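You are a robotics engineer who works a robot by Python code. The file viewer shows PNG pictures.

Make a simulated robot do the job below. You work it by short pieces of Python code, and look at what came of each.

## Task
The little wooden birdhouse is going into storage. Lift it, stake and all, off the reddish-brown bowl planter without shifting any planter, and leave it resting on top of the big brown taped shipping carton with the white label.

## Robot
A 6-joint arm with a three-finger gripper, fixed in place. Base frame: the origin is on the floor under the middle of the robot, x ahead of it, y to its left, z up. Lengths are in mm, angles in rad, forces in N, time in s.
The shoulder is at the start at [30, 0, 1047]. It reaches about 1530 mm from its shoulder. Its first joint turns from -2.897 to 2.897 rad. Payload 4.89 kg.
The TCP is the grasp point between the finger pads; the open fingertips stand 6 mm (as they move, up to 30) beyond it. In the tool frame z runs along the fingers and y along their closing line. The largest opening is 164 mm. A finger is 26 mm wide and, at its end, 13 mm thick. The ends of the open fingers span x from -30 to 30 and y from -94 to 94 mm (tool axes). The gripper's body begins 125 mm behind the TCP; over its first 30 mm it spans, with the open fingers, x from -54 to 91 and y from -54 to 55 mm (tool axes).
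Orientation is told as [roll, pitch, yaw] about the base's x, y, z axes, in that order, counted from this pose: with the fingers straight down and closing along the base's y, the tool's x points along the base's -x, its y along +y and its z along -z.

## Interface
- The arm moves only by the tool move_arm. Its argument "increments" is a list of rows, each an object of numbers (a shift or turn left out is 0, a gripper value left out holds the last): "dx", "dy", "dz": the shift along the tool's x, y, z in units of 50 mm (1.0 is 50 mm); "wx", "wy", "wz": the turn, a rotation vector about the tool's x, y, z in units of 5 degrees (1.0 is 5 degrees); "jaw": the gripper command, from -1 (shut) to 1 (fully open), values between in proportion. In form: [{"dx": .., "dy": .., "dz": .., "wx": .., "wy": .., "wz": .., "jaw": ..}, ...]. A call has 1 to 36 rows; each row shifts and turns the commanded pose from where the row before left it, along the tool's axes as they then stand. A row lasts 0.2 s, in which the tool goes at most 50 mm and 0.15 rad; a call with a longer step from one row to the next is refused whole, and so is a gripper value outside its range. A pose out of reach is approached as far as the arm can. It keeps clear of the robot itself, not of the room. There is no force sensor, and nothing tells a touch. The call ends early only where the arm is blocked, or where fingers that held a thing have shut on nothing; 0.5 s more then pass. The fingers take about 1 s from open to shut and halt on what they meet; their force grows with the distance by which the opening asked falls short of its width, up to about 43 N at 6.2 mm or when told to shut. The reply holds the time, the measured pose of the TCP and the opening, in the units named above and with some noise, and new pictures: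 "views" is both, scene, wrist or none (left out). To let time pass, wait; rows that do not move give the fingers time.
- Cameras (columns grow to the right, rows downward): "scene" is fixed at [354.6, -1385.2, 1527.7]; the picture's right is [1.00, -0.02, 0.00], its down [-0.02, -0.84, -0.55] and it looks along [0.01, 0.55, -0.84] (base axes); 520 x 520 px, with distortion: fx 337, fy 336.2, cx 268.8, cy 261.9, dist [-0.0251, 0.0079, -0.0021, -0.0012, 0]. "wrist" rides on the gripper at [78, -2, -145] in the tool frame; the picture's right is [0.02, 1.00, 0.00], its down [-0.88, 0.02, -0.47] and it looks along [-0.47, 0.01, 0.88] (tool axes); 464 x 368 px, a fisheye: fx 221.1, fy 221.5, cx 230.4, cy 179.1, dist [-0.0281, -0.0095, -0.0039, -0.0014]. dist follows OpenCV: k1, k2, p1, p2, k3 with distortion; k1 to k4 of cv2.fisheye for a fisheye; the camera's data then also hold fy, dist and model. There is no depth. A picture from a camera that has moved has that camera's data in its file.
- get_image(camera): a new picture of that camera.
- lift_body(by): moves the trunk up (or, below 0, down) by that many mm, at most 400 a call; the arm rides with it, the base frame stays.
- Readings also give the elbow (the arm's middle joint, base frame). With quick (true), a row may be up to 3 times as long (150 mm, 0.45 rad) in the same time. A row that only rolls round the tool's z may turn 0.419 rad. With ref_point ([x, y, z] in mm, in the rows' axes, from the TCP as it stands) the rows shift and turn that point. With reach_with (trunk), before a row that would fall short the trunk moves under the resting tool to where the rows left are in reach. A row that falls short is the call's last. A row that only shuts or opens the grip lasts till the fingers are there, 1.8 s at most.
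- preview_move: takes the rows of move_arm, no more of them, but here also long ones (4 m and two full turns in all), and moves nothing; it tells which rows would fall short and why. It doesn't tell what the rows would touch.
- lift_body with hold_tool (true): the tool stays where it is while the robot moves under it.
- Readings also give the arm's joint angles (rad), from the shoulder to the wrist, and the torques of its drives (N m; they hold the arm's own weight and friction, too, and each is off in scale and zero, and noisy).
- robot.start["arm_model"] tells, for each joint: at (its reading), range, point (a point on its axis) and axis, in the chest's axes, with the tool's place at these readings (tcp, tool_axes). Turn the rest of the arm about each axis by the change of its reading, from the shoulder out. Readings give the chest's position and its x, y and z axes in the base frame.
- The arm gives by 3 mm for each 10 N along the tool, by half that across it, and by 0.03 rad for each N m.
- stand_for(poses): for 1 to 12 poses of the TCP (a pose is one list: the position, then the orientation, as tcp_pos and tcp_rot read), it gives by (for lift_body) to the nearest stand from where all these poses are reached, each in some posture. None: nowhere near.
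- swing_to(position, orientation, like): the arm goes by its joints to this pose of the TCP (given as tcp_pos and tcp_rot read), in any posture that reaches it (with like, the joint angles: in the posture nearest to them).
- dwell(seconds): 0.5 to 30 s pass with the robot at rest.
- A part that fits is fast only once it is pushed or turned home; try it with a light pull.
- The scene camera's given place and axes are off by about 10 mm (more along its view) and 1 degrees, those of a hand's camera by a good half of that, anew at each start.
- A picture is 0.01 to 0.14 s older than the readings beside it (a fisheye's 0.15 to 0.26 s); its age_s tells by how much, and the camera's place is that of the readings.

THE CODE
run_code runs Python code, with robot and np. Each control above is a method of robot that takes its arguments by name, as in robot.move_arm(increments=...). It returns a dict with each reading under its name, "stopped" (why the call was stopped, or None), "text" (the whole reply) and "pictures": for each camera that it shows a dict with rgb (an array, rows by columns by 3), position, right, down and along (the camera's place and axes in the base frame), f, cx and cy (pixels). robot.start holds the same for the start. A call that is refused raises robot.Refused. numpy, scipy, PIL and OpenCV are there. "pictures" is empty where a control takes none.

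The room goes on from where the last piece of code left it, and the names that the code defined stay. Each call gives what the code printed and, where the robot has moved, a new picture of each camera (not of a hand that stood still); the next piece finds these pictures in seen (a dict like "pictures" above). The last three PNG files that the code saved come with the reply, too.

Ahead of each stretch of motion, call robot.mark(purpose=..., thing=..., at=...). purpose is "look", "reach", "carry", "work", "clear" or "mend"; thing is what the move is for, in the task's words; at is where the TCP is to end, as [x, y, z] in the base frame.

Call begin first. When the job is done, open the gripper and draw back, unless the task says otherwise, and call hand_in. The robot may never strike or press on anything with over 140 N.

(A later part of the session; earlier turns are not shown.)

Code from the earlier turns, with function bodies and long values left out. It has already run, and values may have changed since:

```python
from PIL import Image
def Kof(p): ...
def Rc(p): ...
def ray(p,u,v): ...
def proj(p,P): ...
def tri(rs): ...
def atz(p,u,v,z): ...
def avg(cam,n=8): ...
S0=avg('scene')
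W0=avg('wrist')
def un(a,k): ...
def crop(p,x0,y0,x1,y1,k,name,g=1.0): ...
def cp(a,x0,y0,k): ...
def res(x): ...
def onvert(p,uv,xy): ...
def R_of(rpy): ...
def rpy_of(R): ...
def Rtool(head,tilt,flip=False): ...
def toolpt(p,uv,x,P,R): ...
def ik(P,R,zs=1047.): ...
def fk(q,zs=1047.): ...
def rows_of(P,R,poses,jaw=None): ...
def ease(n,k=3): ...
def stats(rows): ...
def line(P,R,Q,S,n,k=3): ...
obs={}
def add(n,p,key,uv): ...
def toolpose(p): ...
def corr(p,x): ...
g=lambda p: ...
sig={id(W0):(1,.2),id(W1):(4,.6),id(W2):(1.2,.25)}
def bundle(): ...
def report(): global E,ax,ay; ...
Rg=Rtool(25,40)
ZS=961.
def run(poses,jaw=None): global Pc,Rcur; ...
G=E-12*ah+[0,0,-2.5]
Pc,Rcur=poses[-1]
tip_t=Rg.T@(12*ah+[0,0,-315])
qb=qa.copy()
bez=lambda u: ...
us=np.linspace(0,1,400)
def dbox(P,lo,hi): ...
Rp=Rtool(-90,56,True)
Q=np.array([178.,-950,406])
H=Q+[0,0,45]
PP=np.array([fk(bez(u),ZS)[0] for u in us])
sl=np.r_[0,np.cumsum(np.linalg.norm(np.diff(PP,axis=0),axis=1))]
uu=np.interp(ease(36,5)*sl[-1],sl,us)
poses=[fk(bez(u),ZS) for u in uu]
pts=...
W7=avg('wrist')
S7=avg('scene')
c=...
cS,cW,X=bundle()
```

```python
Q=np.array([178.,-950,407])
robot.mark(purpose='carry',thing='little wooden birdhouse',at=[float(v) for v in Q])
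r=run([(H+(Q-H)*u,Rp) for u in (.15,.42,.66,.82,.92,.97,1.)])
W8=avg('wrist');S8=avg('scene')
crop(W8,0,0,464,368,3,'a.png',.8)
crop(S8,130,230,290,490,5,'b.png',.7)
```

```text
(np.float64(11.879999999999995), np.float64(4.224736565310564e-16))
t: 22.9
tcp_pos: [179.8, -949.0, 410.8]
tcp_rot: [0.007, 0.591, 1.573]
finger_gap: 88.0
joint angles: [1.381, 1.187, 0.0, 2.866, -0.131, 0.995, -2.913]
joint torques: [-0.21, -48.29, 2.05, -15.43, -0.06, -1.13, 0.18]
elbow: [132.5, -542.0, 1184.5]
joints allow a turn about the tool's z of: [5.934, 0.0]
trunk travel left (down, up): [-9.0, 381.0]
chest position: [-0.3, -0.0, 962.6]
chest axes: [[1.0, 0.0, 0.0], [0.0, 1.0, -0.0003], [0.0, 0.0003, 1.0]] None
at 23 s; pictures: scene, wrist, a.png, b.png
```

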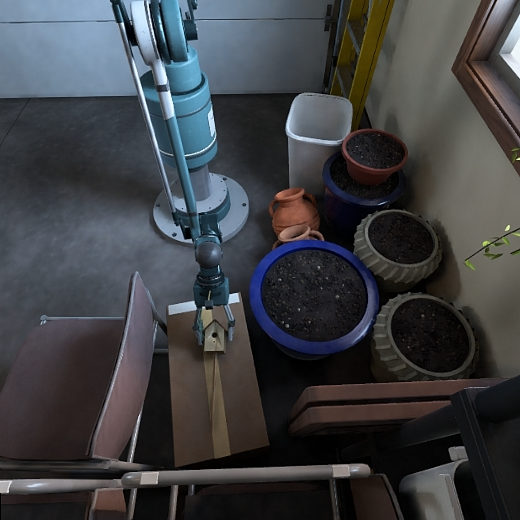

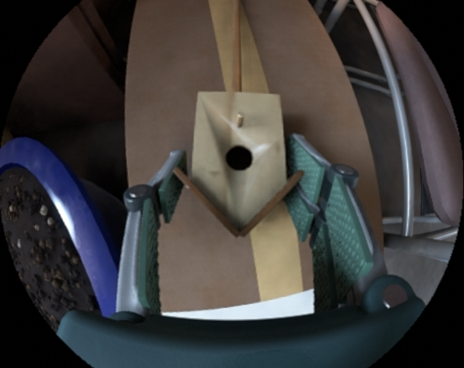

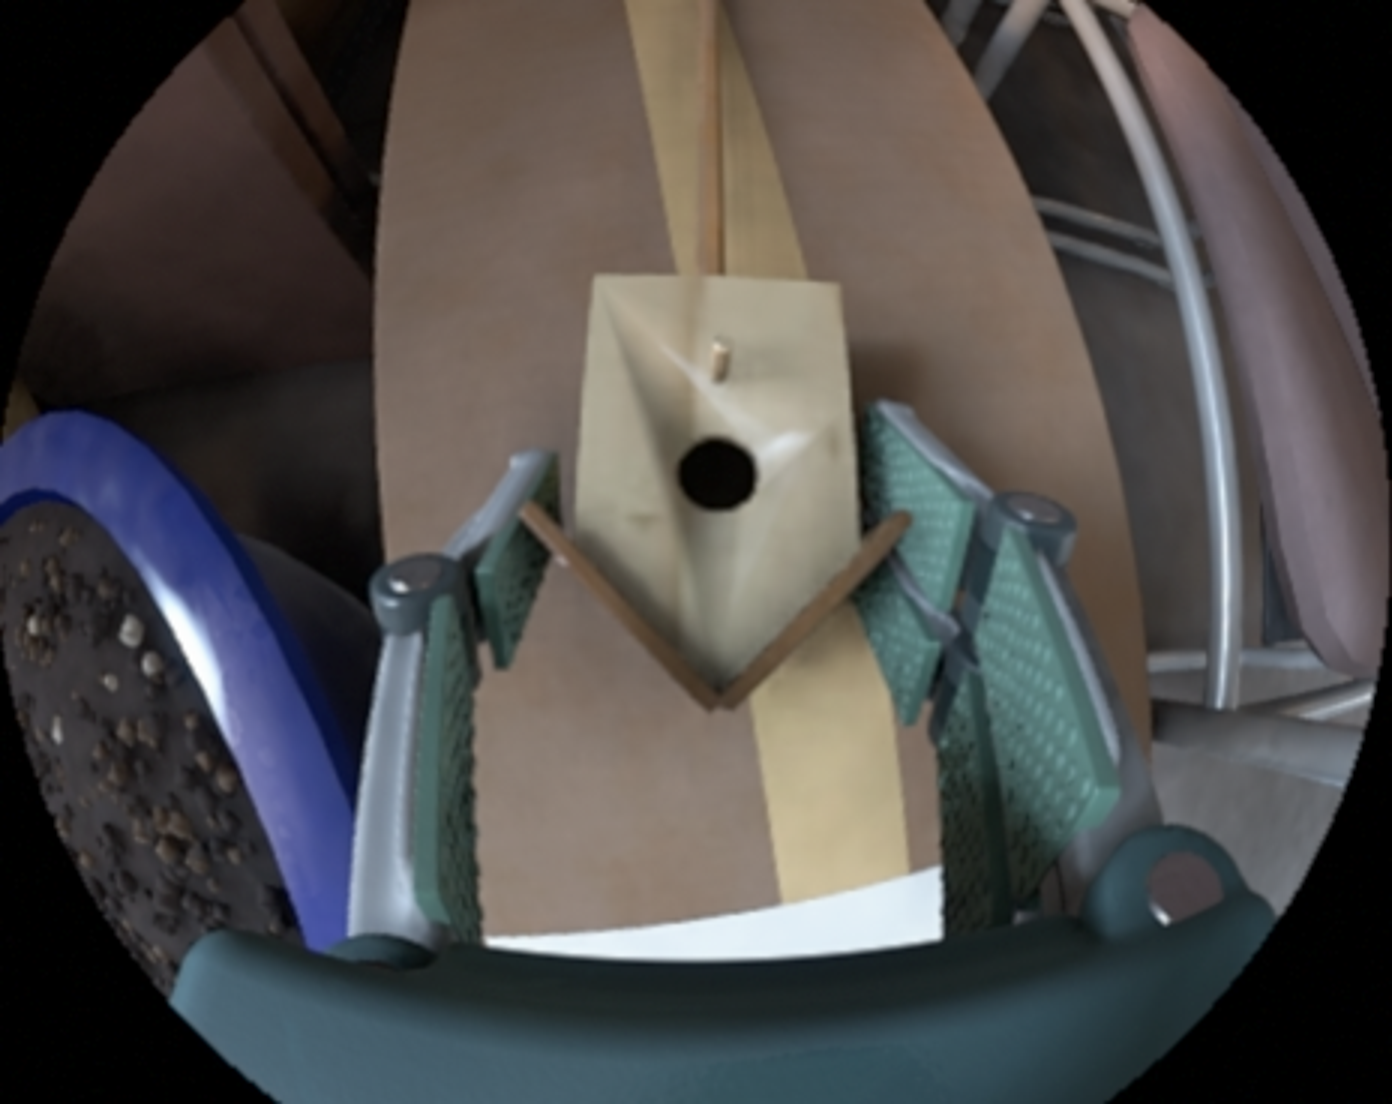

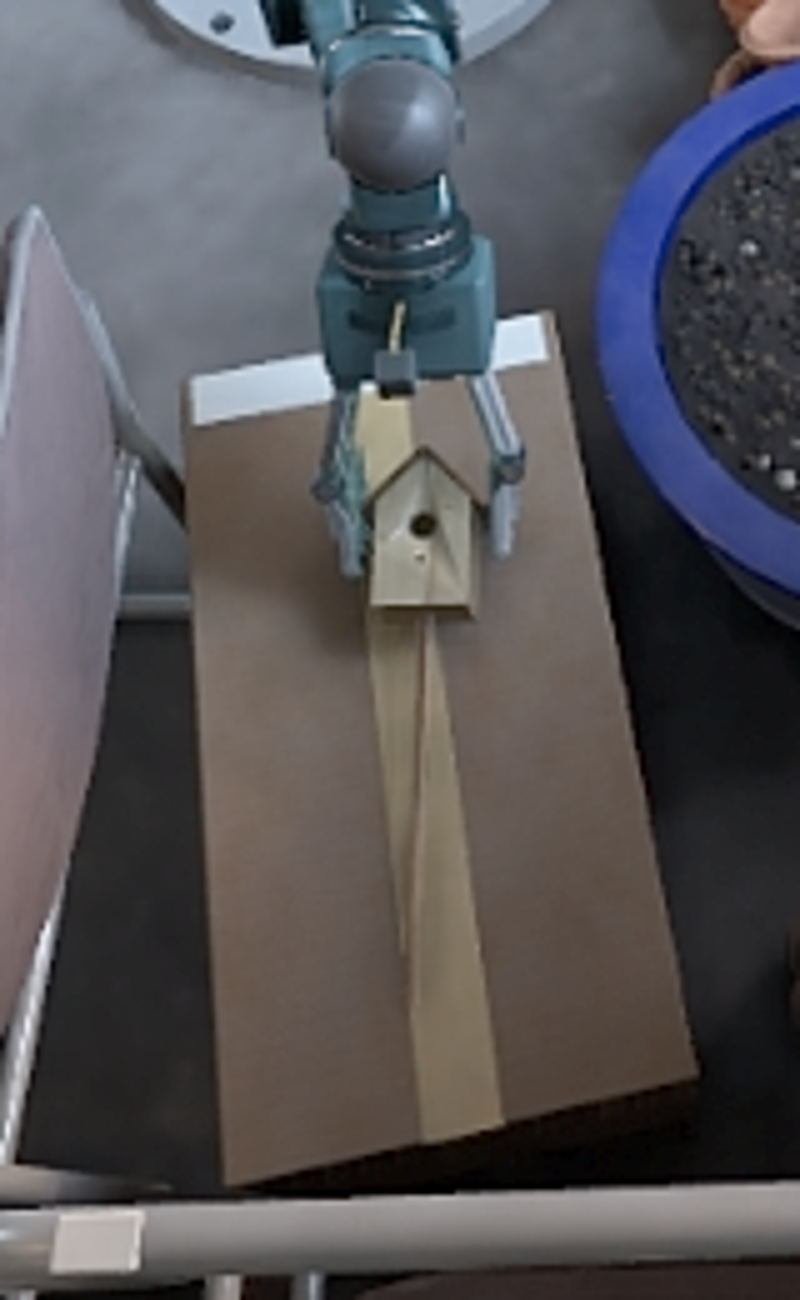

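```python
F=np.array([215.,-870,610])
poses=line(Pc,Rcur,F,Rp,7)
print([ik(p_,r_,ZS)[[3,6]] for p_,r_ in poses])
rows=[{'jaw':0.65}]+rows_of(Pc,Rcur,poses,jaw=1.0)
t=robot.preview_move(increments=rows)['text'];print(t);assert 'every row' in t
robot.mark(purpose='clear',thing='little wooden birdhouse',at=[float(v) for v in F])
r=robot.move_arm(increments=rows);print(r['text'],r['stopped']);Pc,Rcur=poses[-1]
```

```text
[array([ 2.869, -2.914]), array([ 2.864, -2.904]), array([ 2.852, -2.887]), array([ 2.831, -2.868]), array([ 2.805, -2.851]), array([ 2.784, -2.839]), array([ 2.775, -2.835])]
every row is in reach
Traceback (most recent call last):
  File "code25", line 8, in <module>
    r=robot.move_arm(increments=rows);print(r['text'],r['stopped']);Pc,Rcur=poses[-1]
Refused: row 5 steps farther than a row can; nothing moved
at 23 s; pictures: scene, wrist
```

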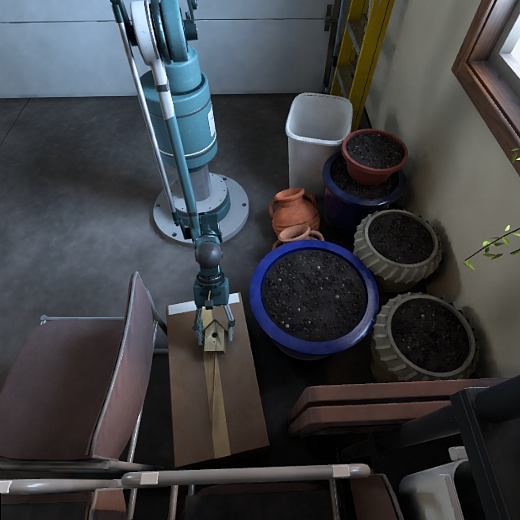

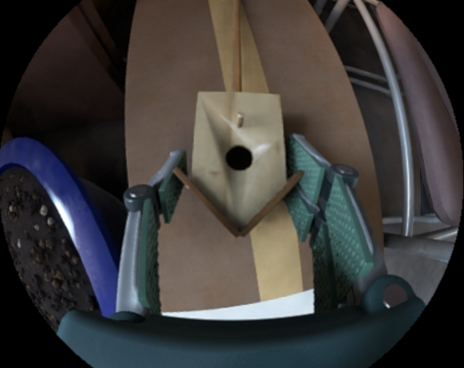

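```python
S9=avg('scene');W9=avg('wrist',4)
crop(S9,130,230,290,490,5,'a.png',.7)
d=np.abs(S9['rgb'].astype(float)*S0['rgb'].mean()/S9['rgb'].mean()-S0['rgb']).max(2)
Image.fromarray(np.clip(d*5,0,255).astype(np.uint8)).resize((1040,1040)).save('b.png')
crop(W9,0,0,464,368,2,'c.png',.8)
```

```text
at 23 s; pictures: a.png, b.png, c.png
```

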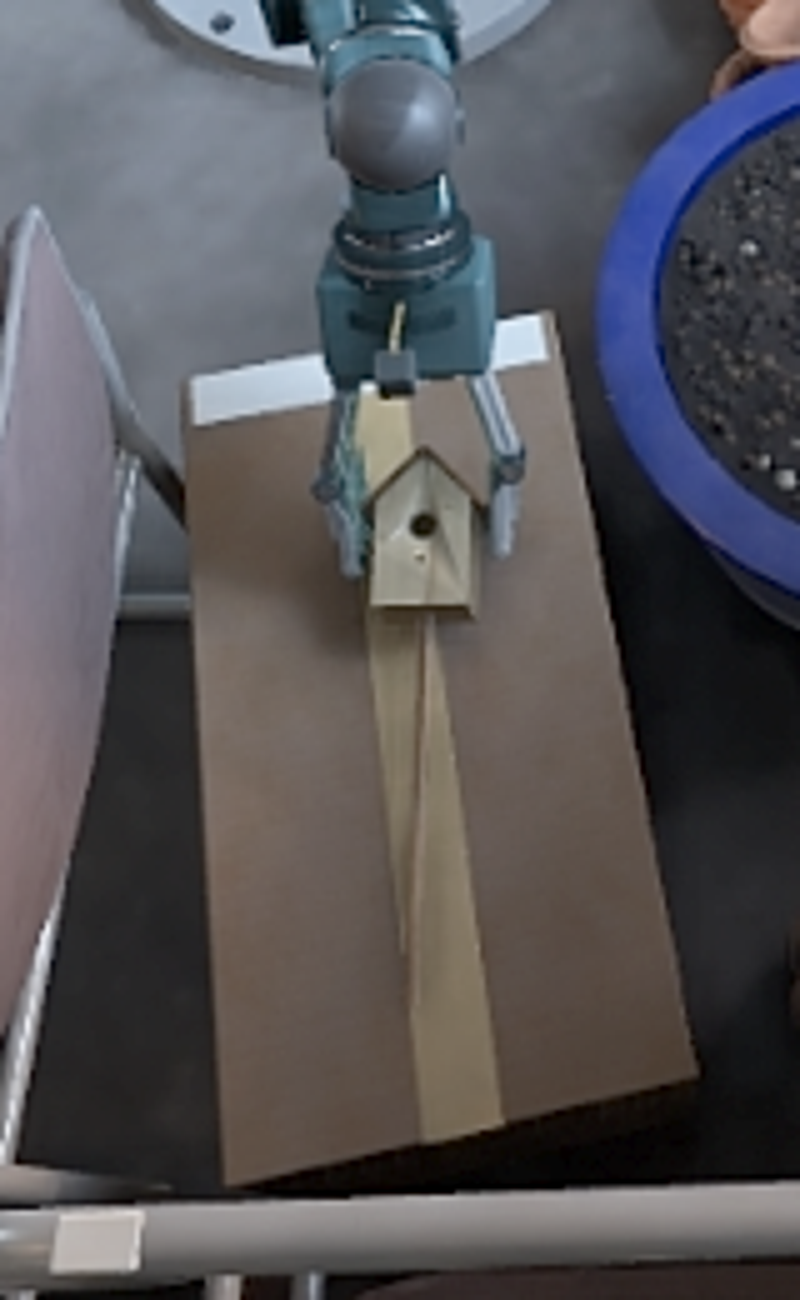

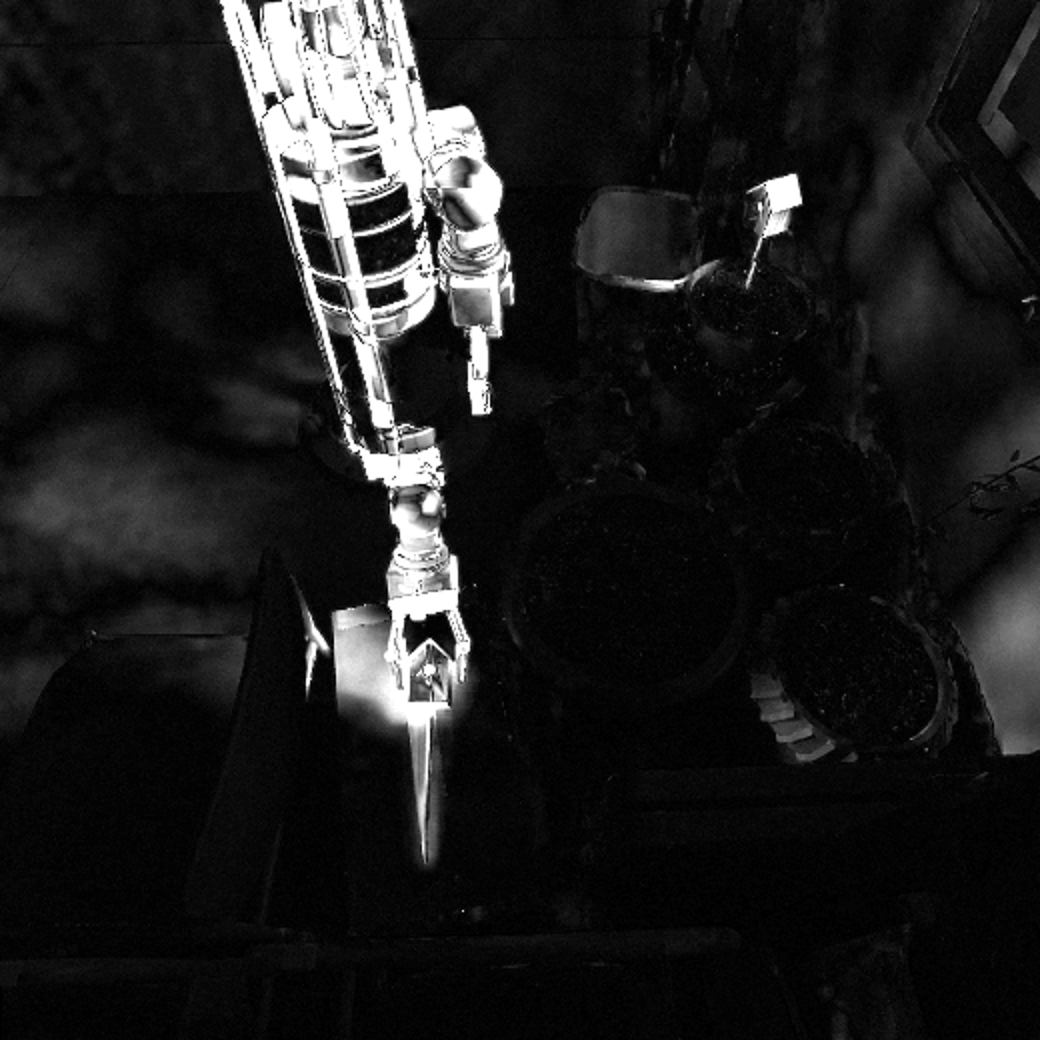

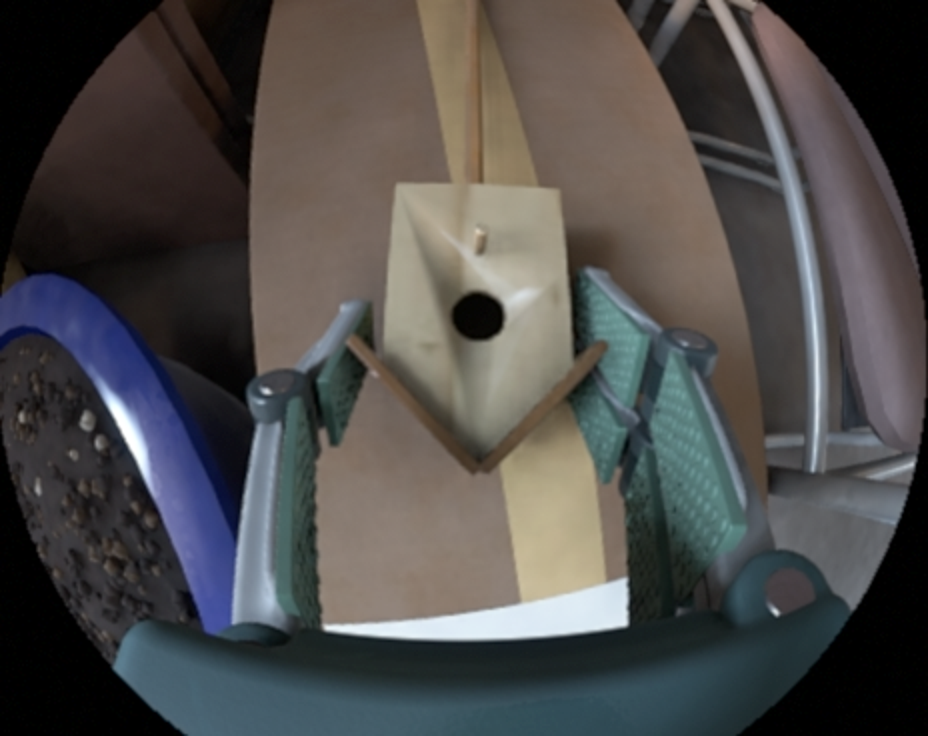

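```python
poses=line(Pc,Rcur,F,Rp,9)
rr=rows_of(Pc,Rcur,poses,jaw=1.0);print(stats(rr))
robot.mark(purpose='clear',thing='little wooden birdhouse',at=[float(v) for v in F])
r=robot.move_arm(increments=[{'jaw':0.65}]+rr);print(r['text'],r['stopped']);Pc,Rcur=poses[-1]
S9=avg('scene')
crop(S9,130,230,290,490,5,'a.png',.7)
d=np.abs(S9['rgb'].astype(float)*S0['rgb'].mean()/S9['rgb'].mean()-S0['rgb']).max(2)
Image.fromarray(np.clip(d*4,0,255).astype(np.uint8)).resize((1040,1040)).save('b.png')
```

```text
(np.float64(34.57964651532748), np.float64(0.0))
t: 26.0
tcp_pos: [214.8, -870.0, 611.0]
tcp_rot: [-0.003, 0.592, 1.571]
finger_gap: 164.1
joint angles: [1.314, 0.815, 0.0, 2.775, -0.166, 1.0, -2.838]
joint torques: [-1.04, -43.32, 2.14, -18.27, -0.31, -2.28, 0.03]
elbow: [141.0, -418.0, 1370.2]
joints allow a turn about the tool's z of: [5.76, -0.175]
trunk travel left (down, up): [-9.0, 381.0]
chest position: [-0.3, -0.1, 962.5]
chest axes: [[1.0, 0.0001, 0.0], [-0.0001, 1.0, -0.0001], [0.0, 0.0001, 1.0]] None
at 26 s; pictures: scene, wrist, a.png, b.png
```

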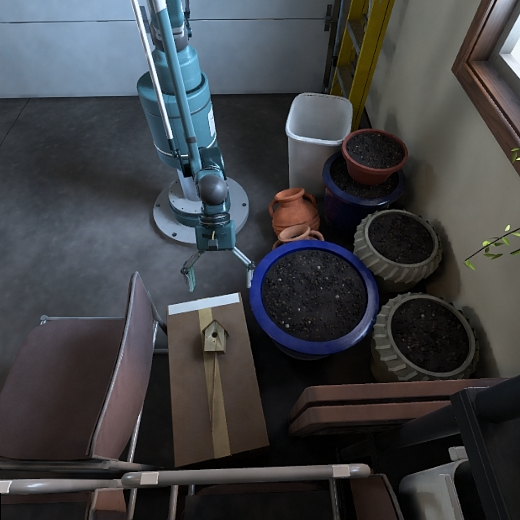

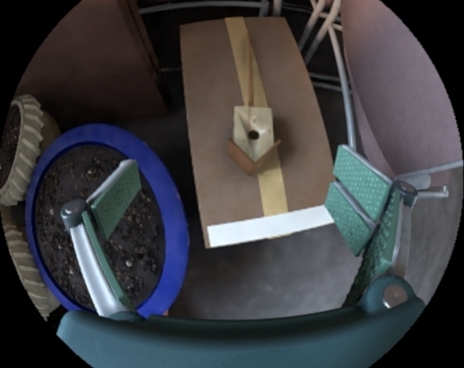

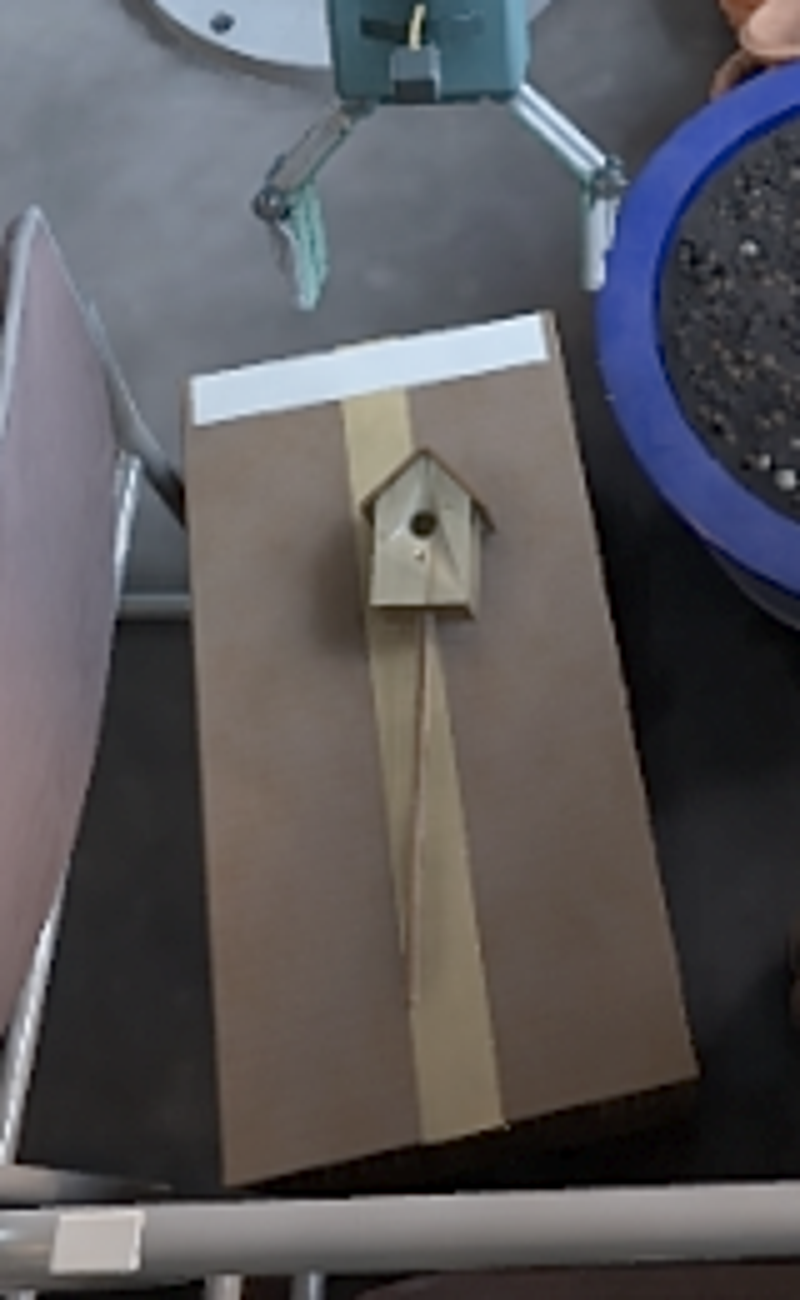

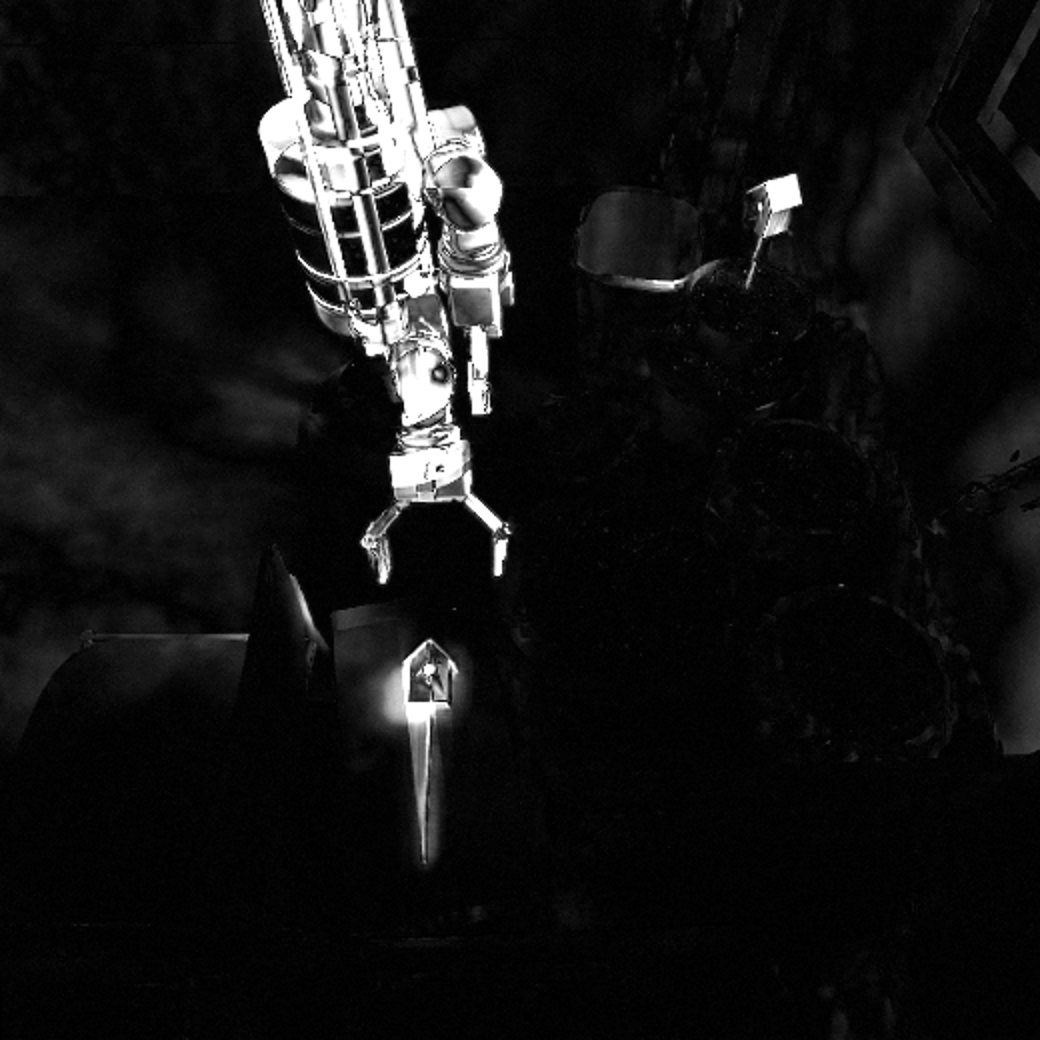

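Request:
hand_in()

```text
Handed in.
```

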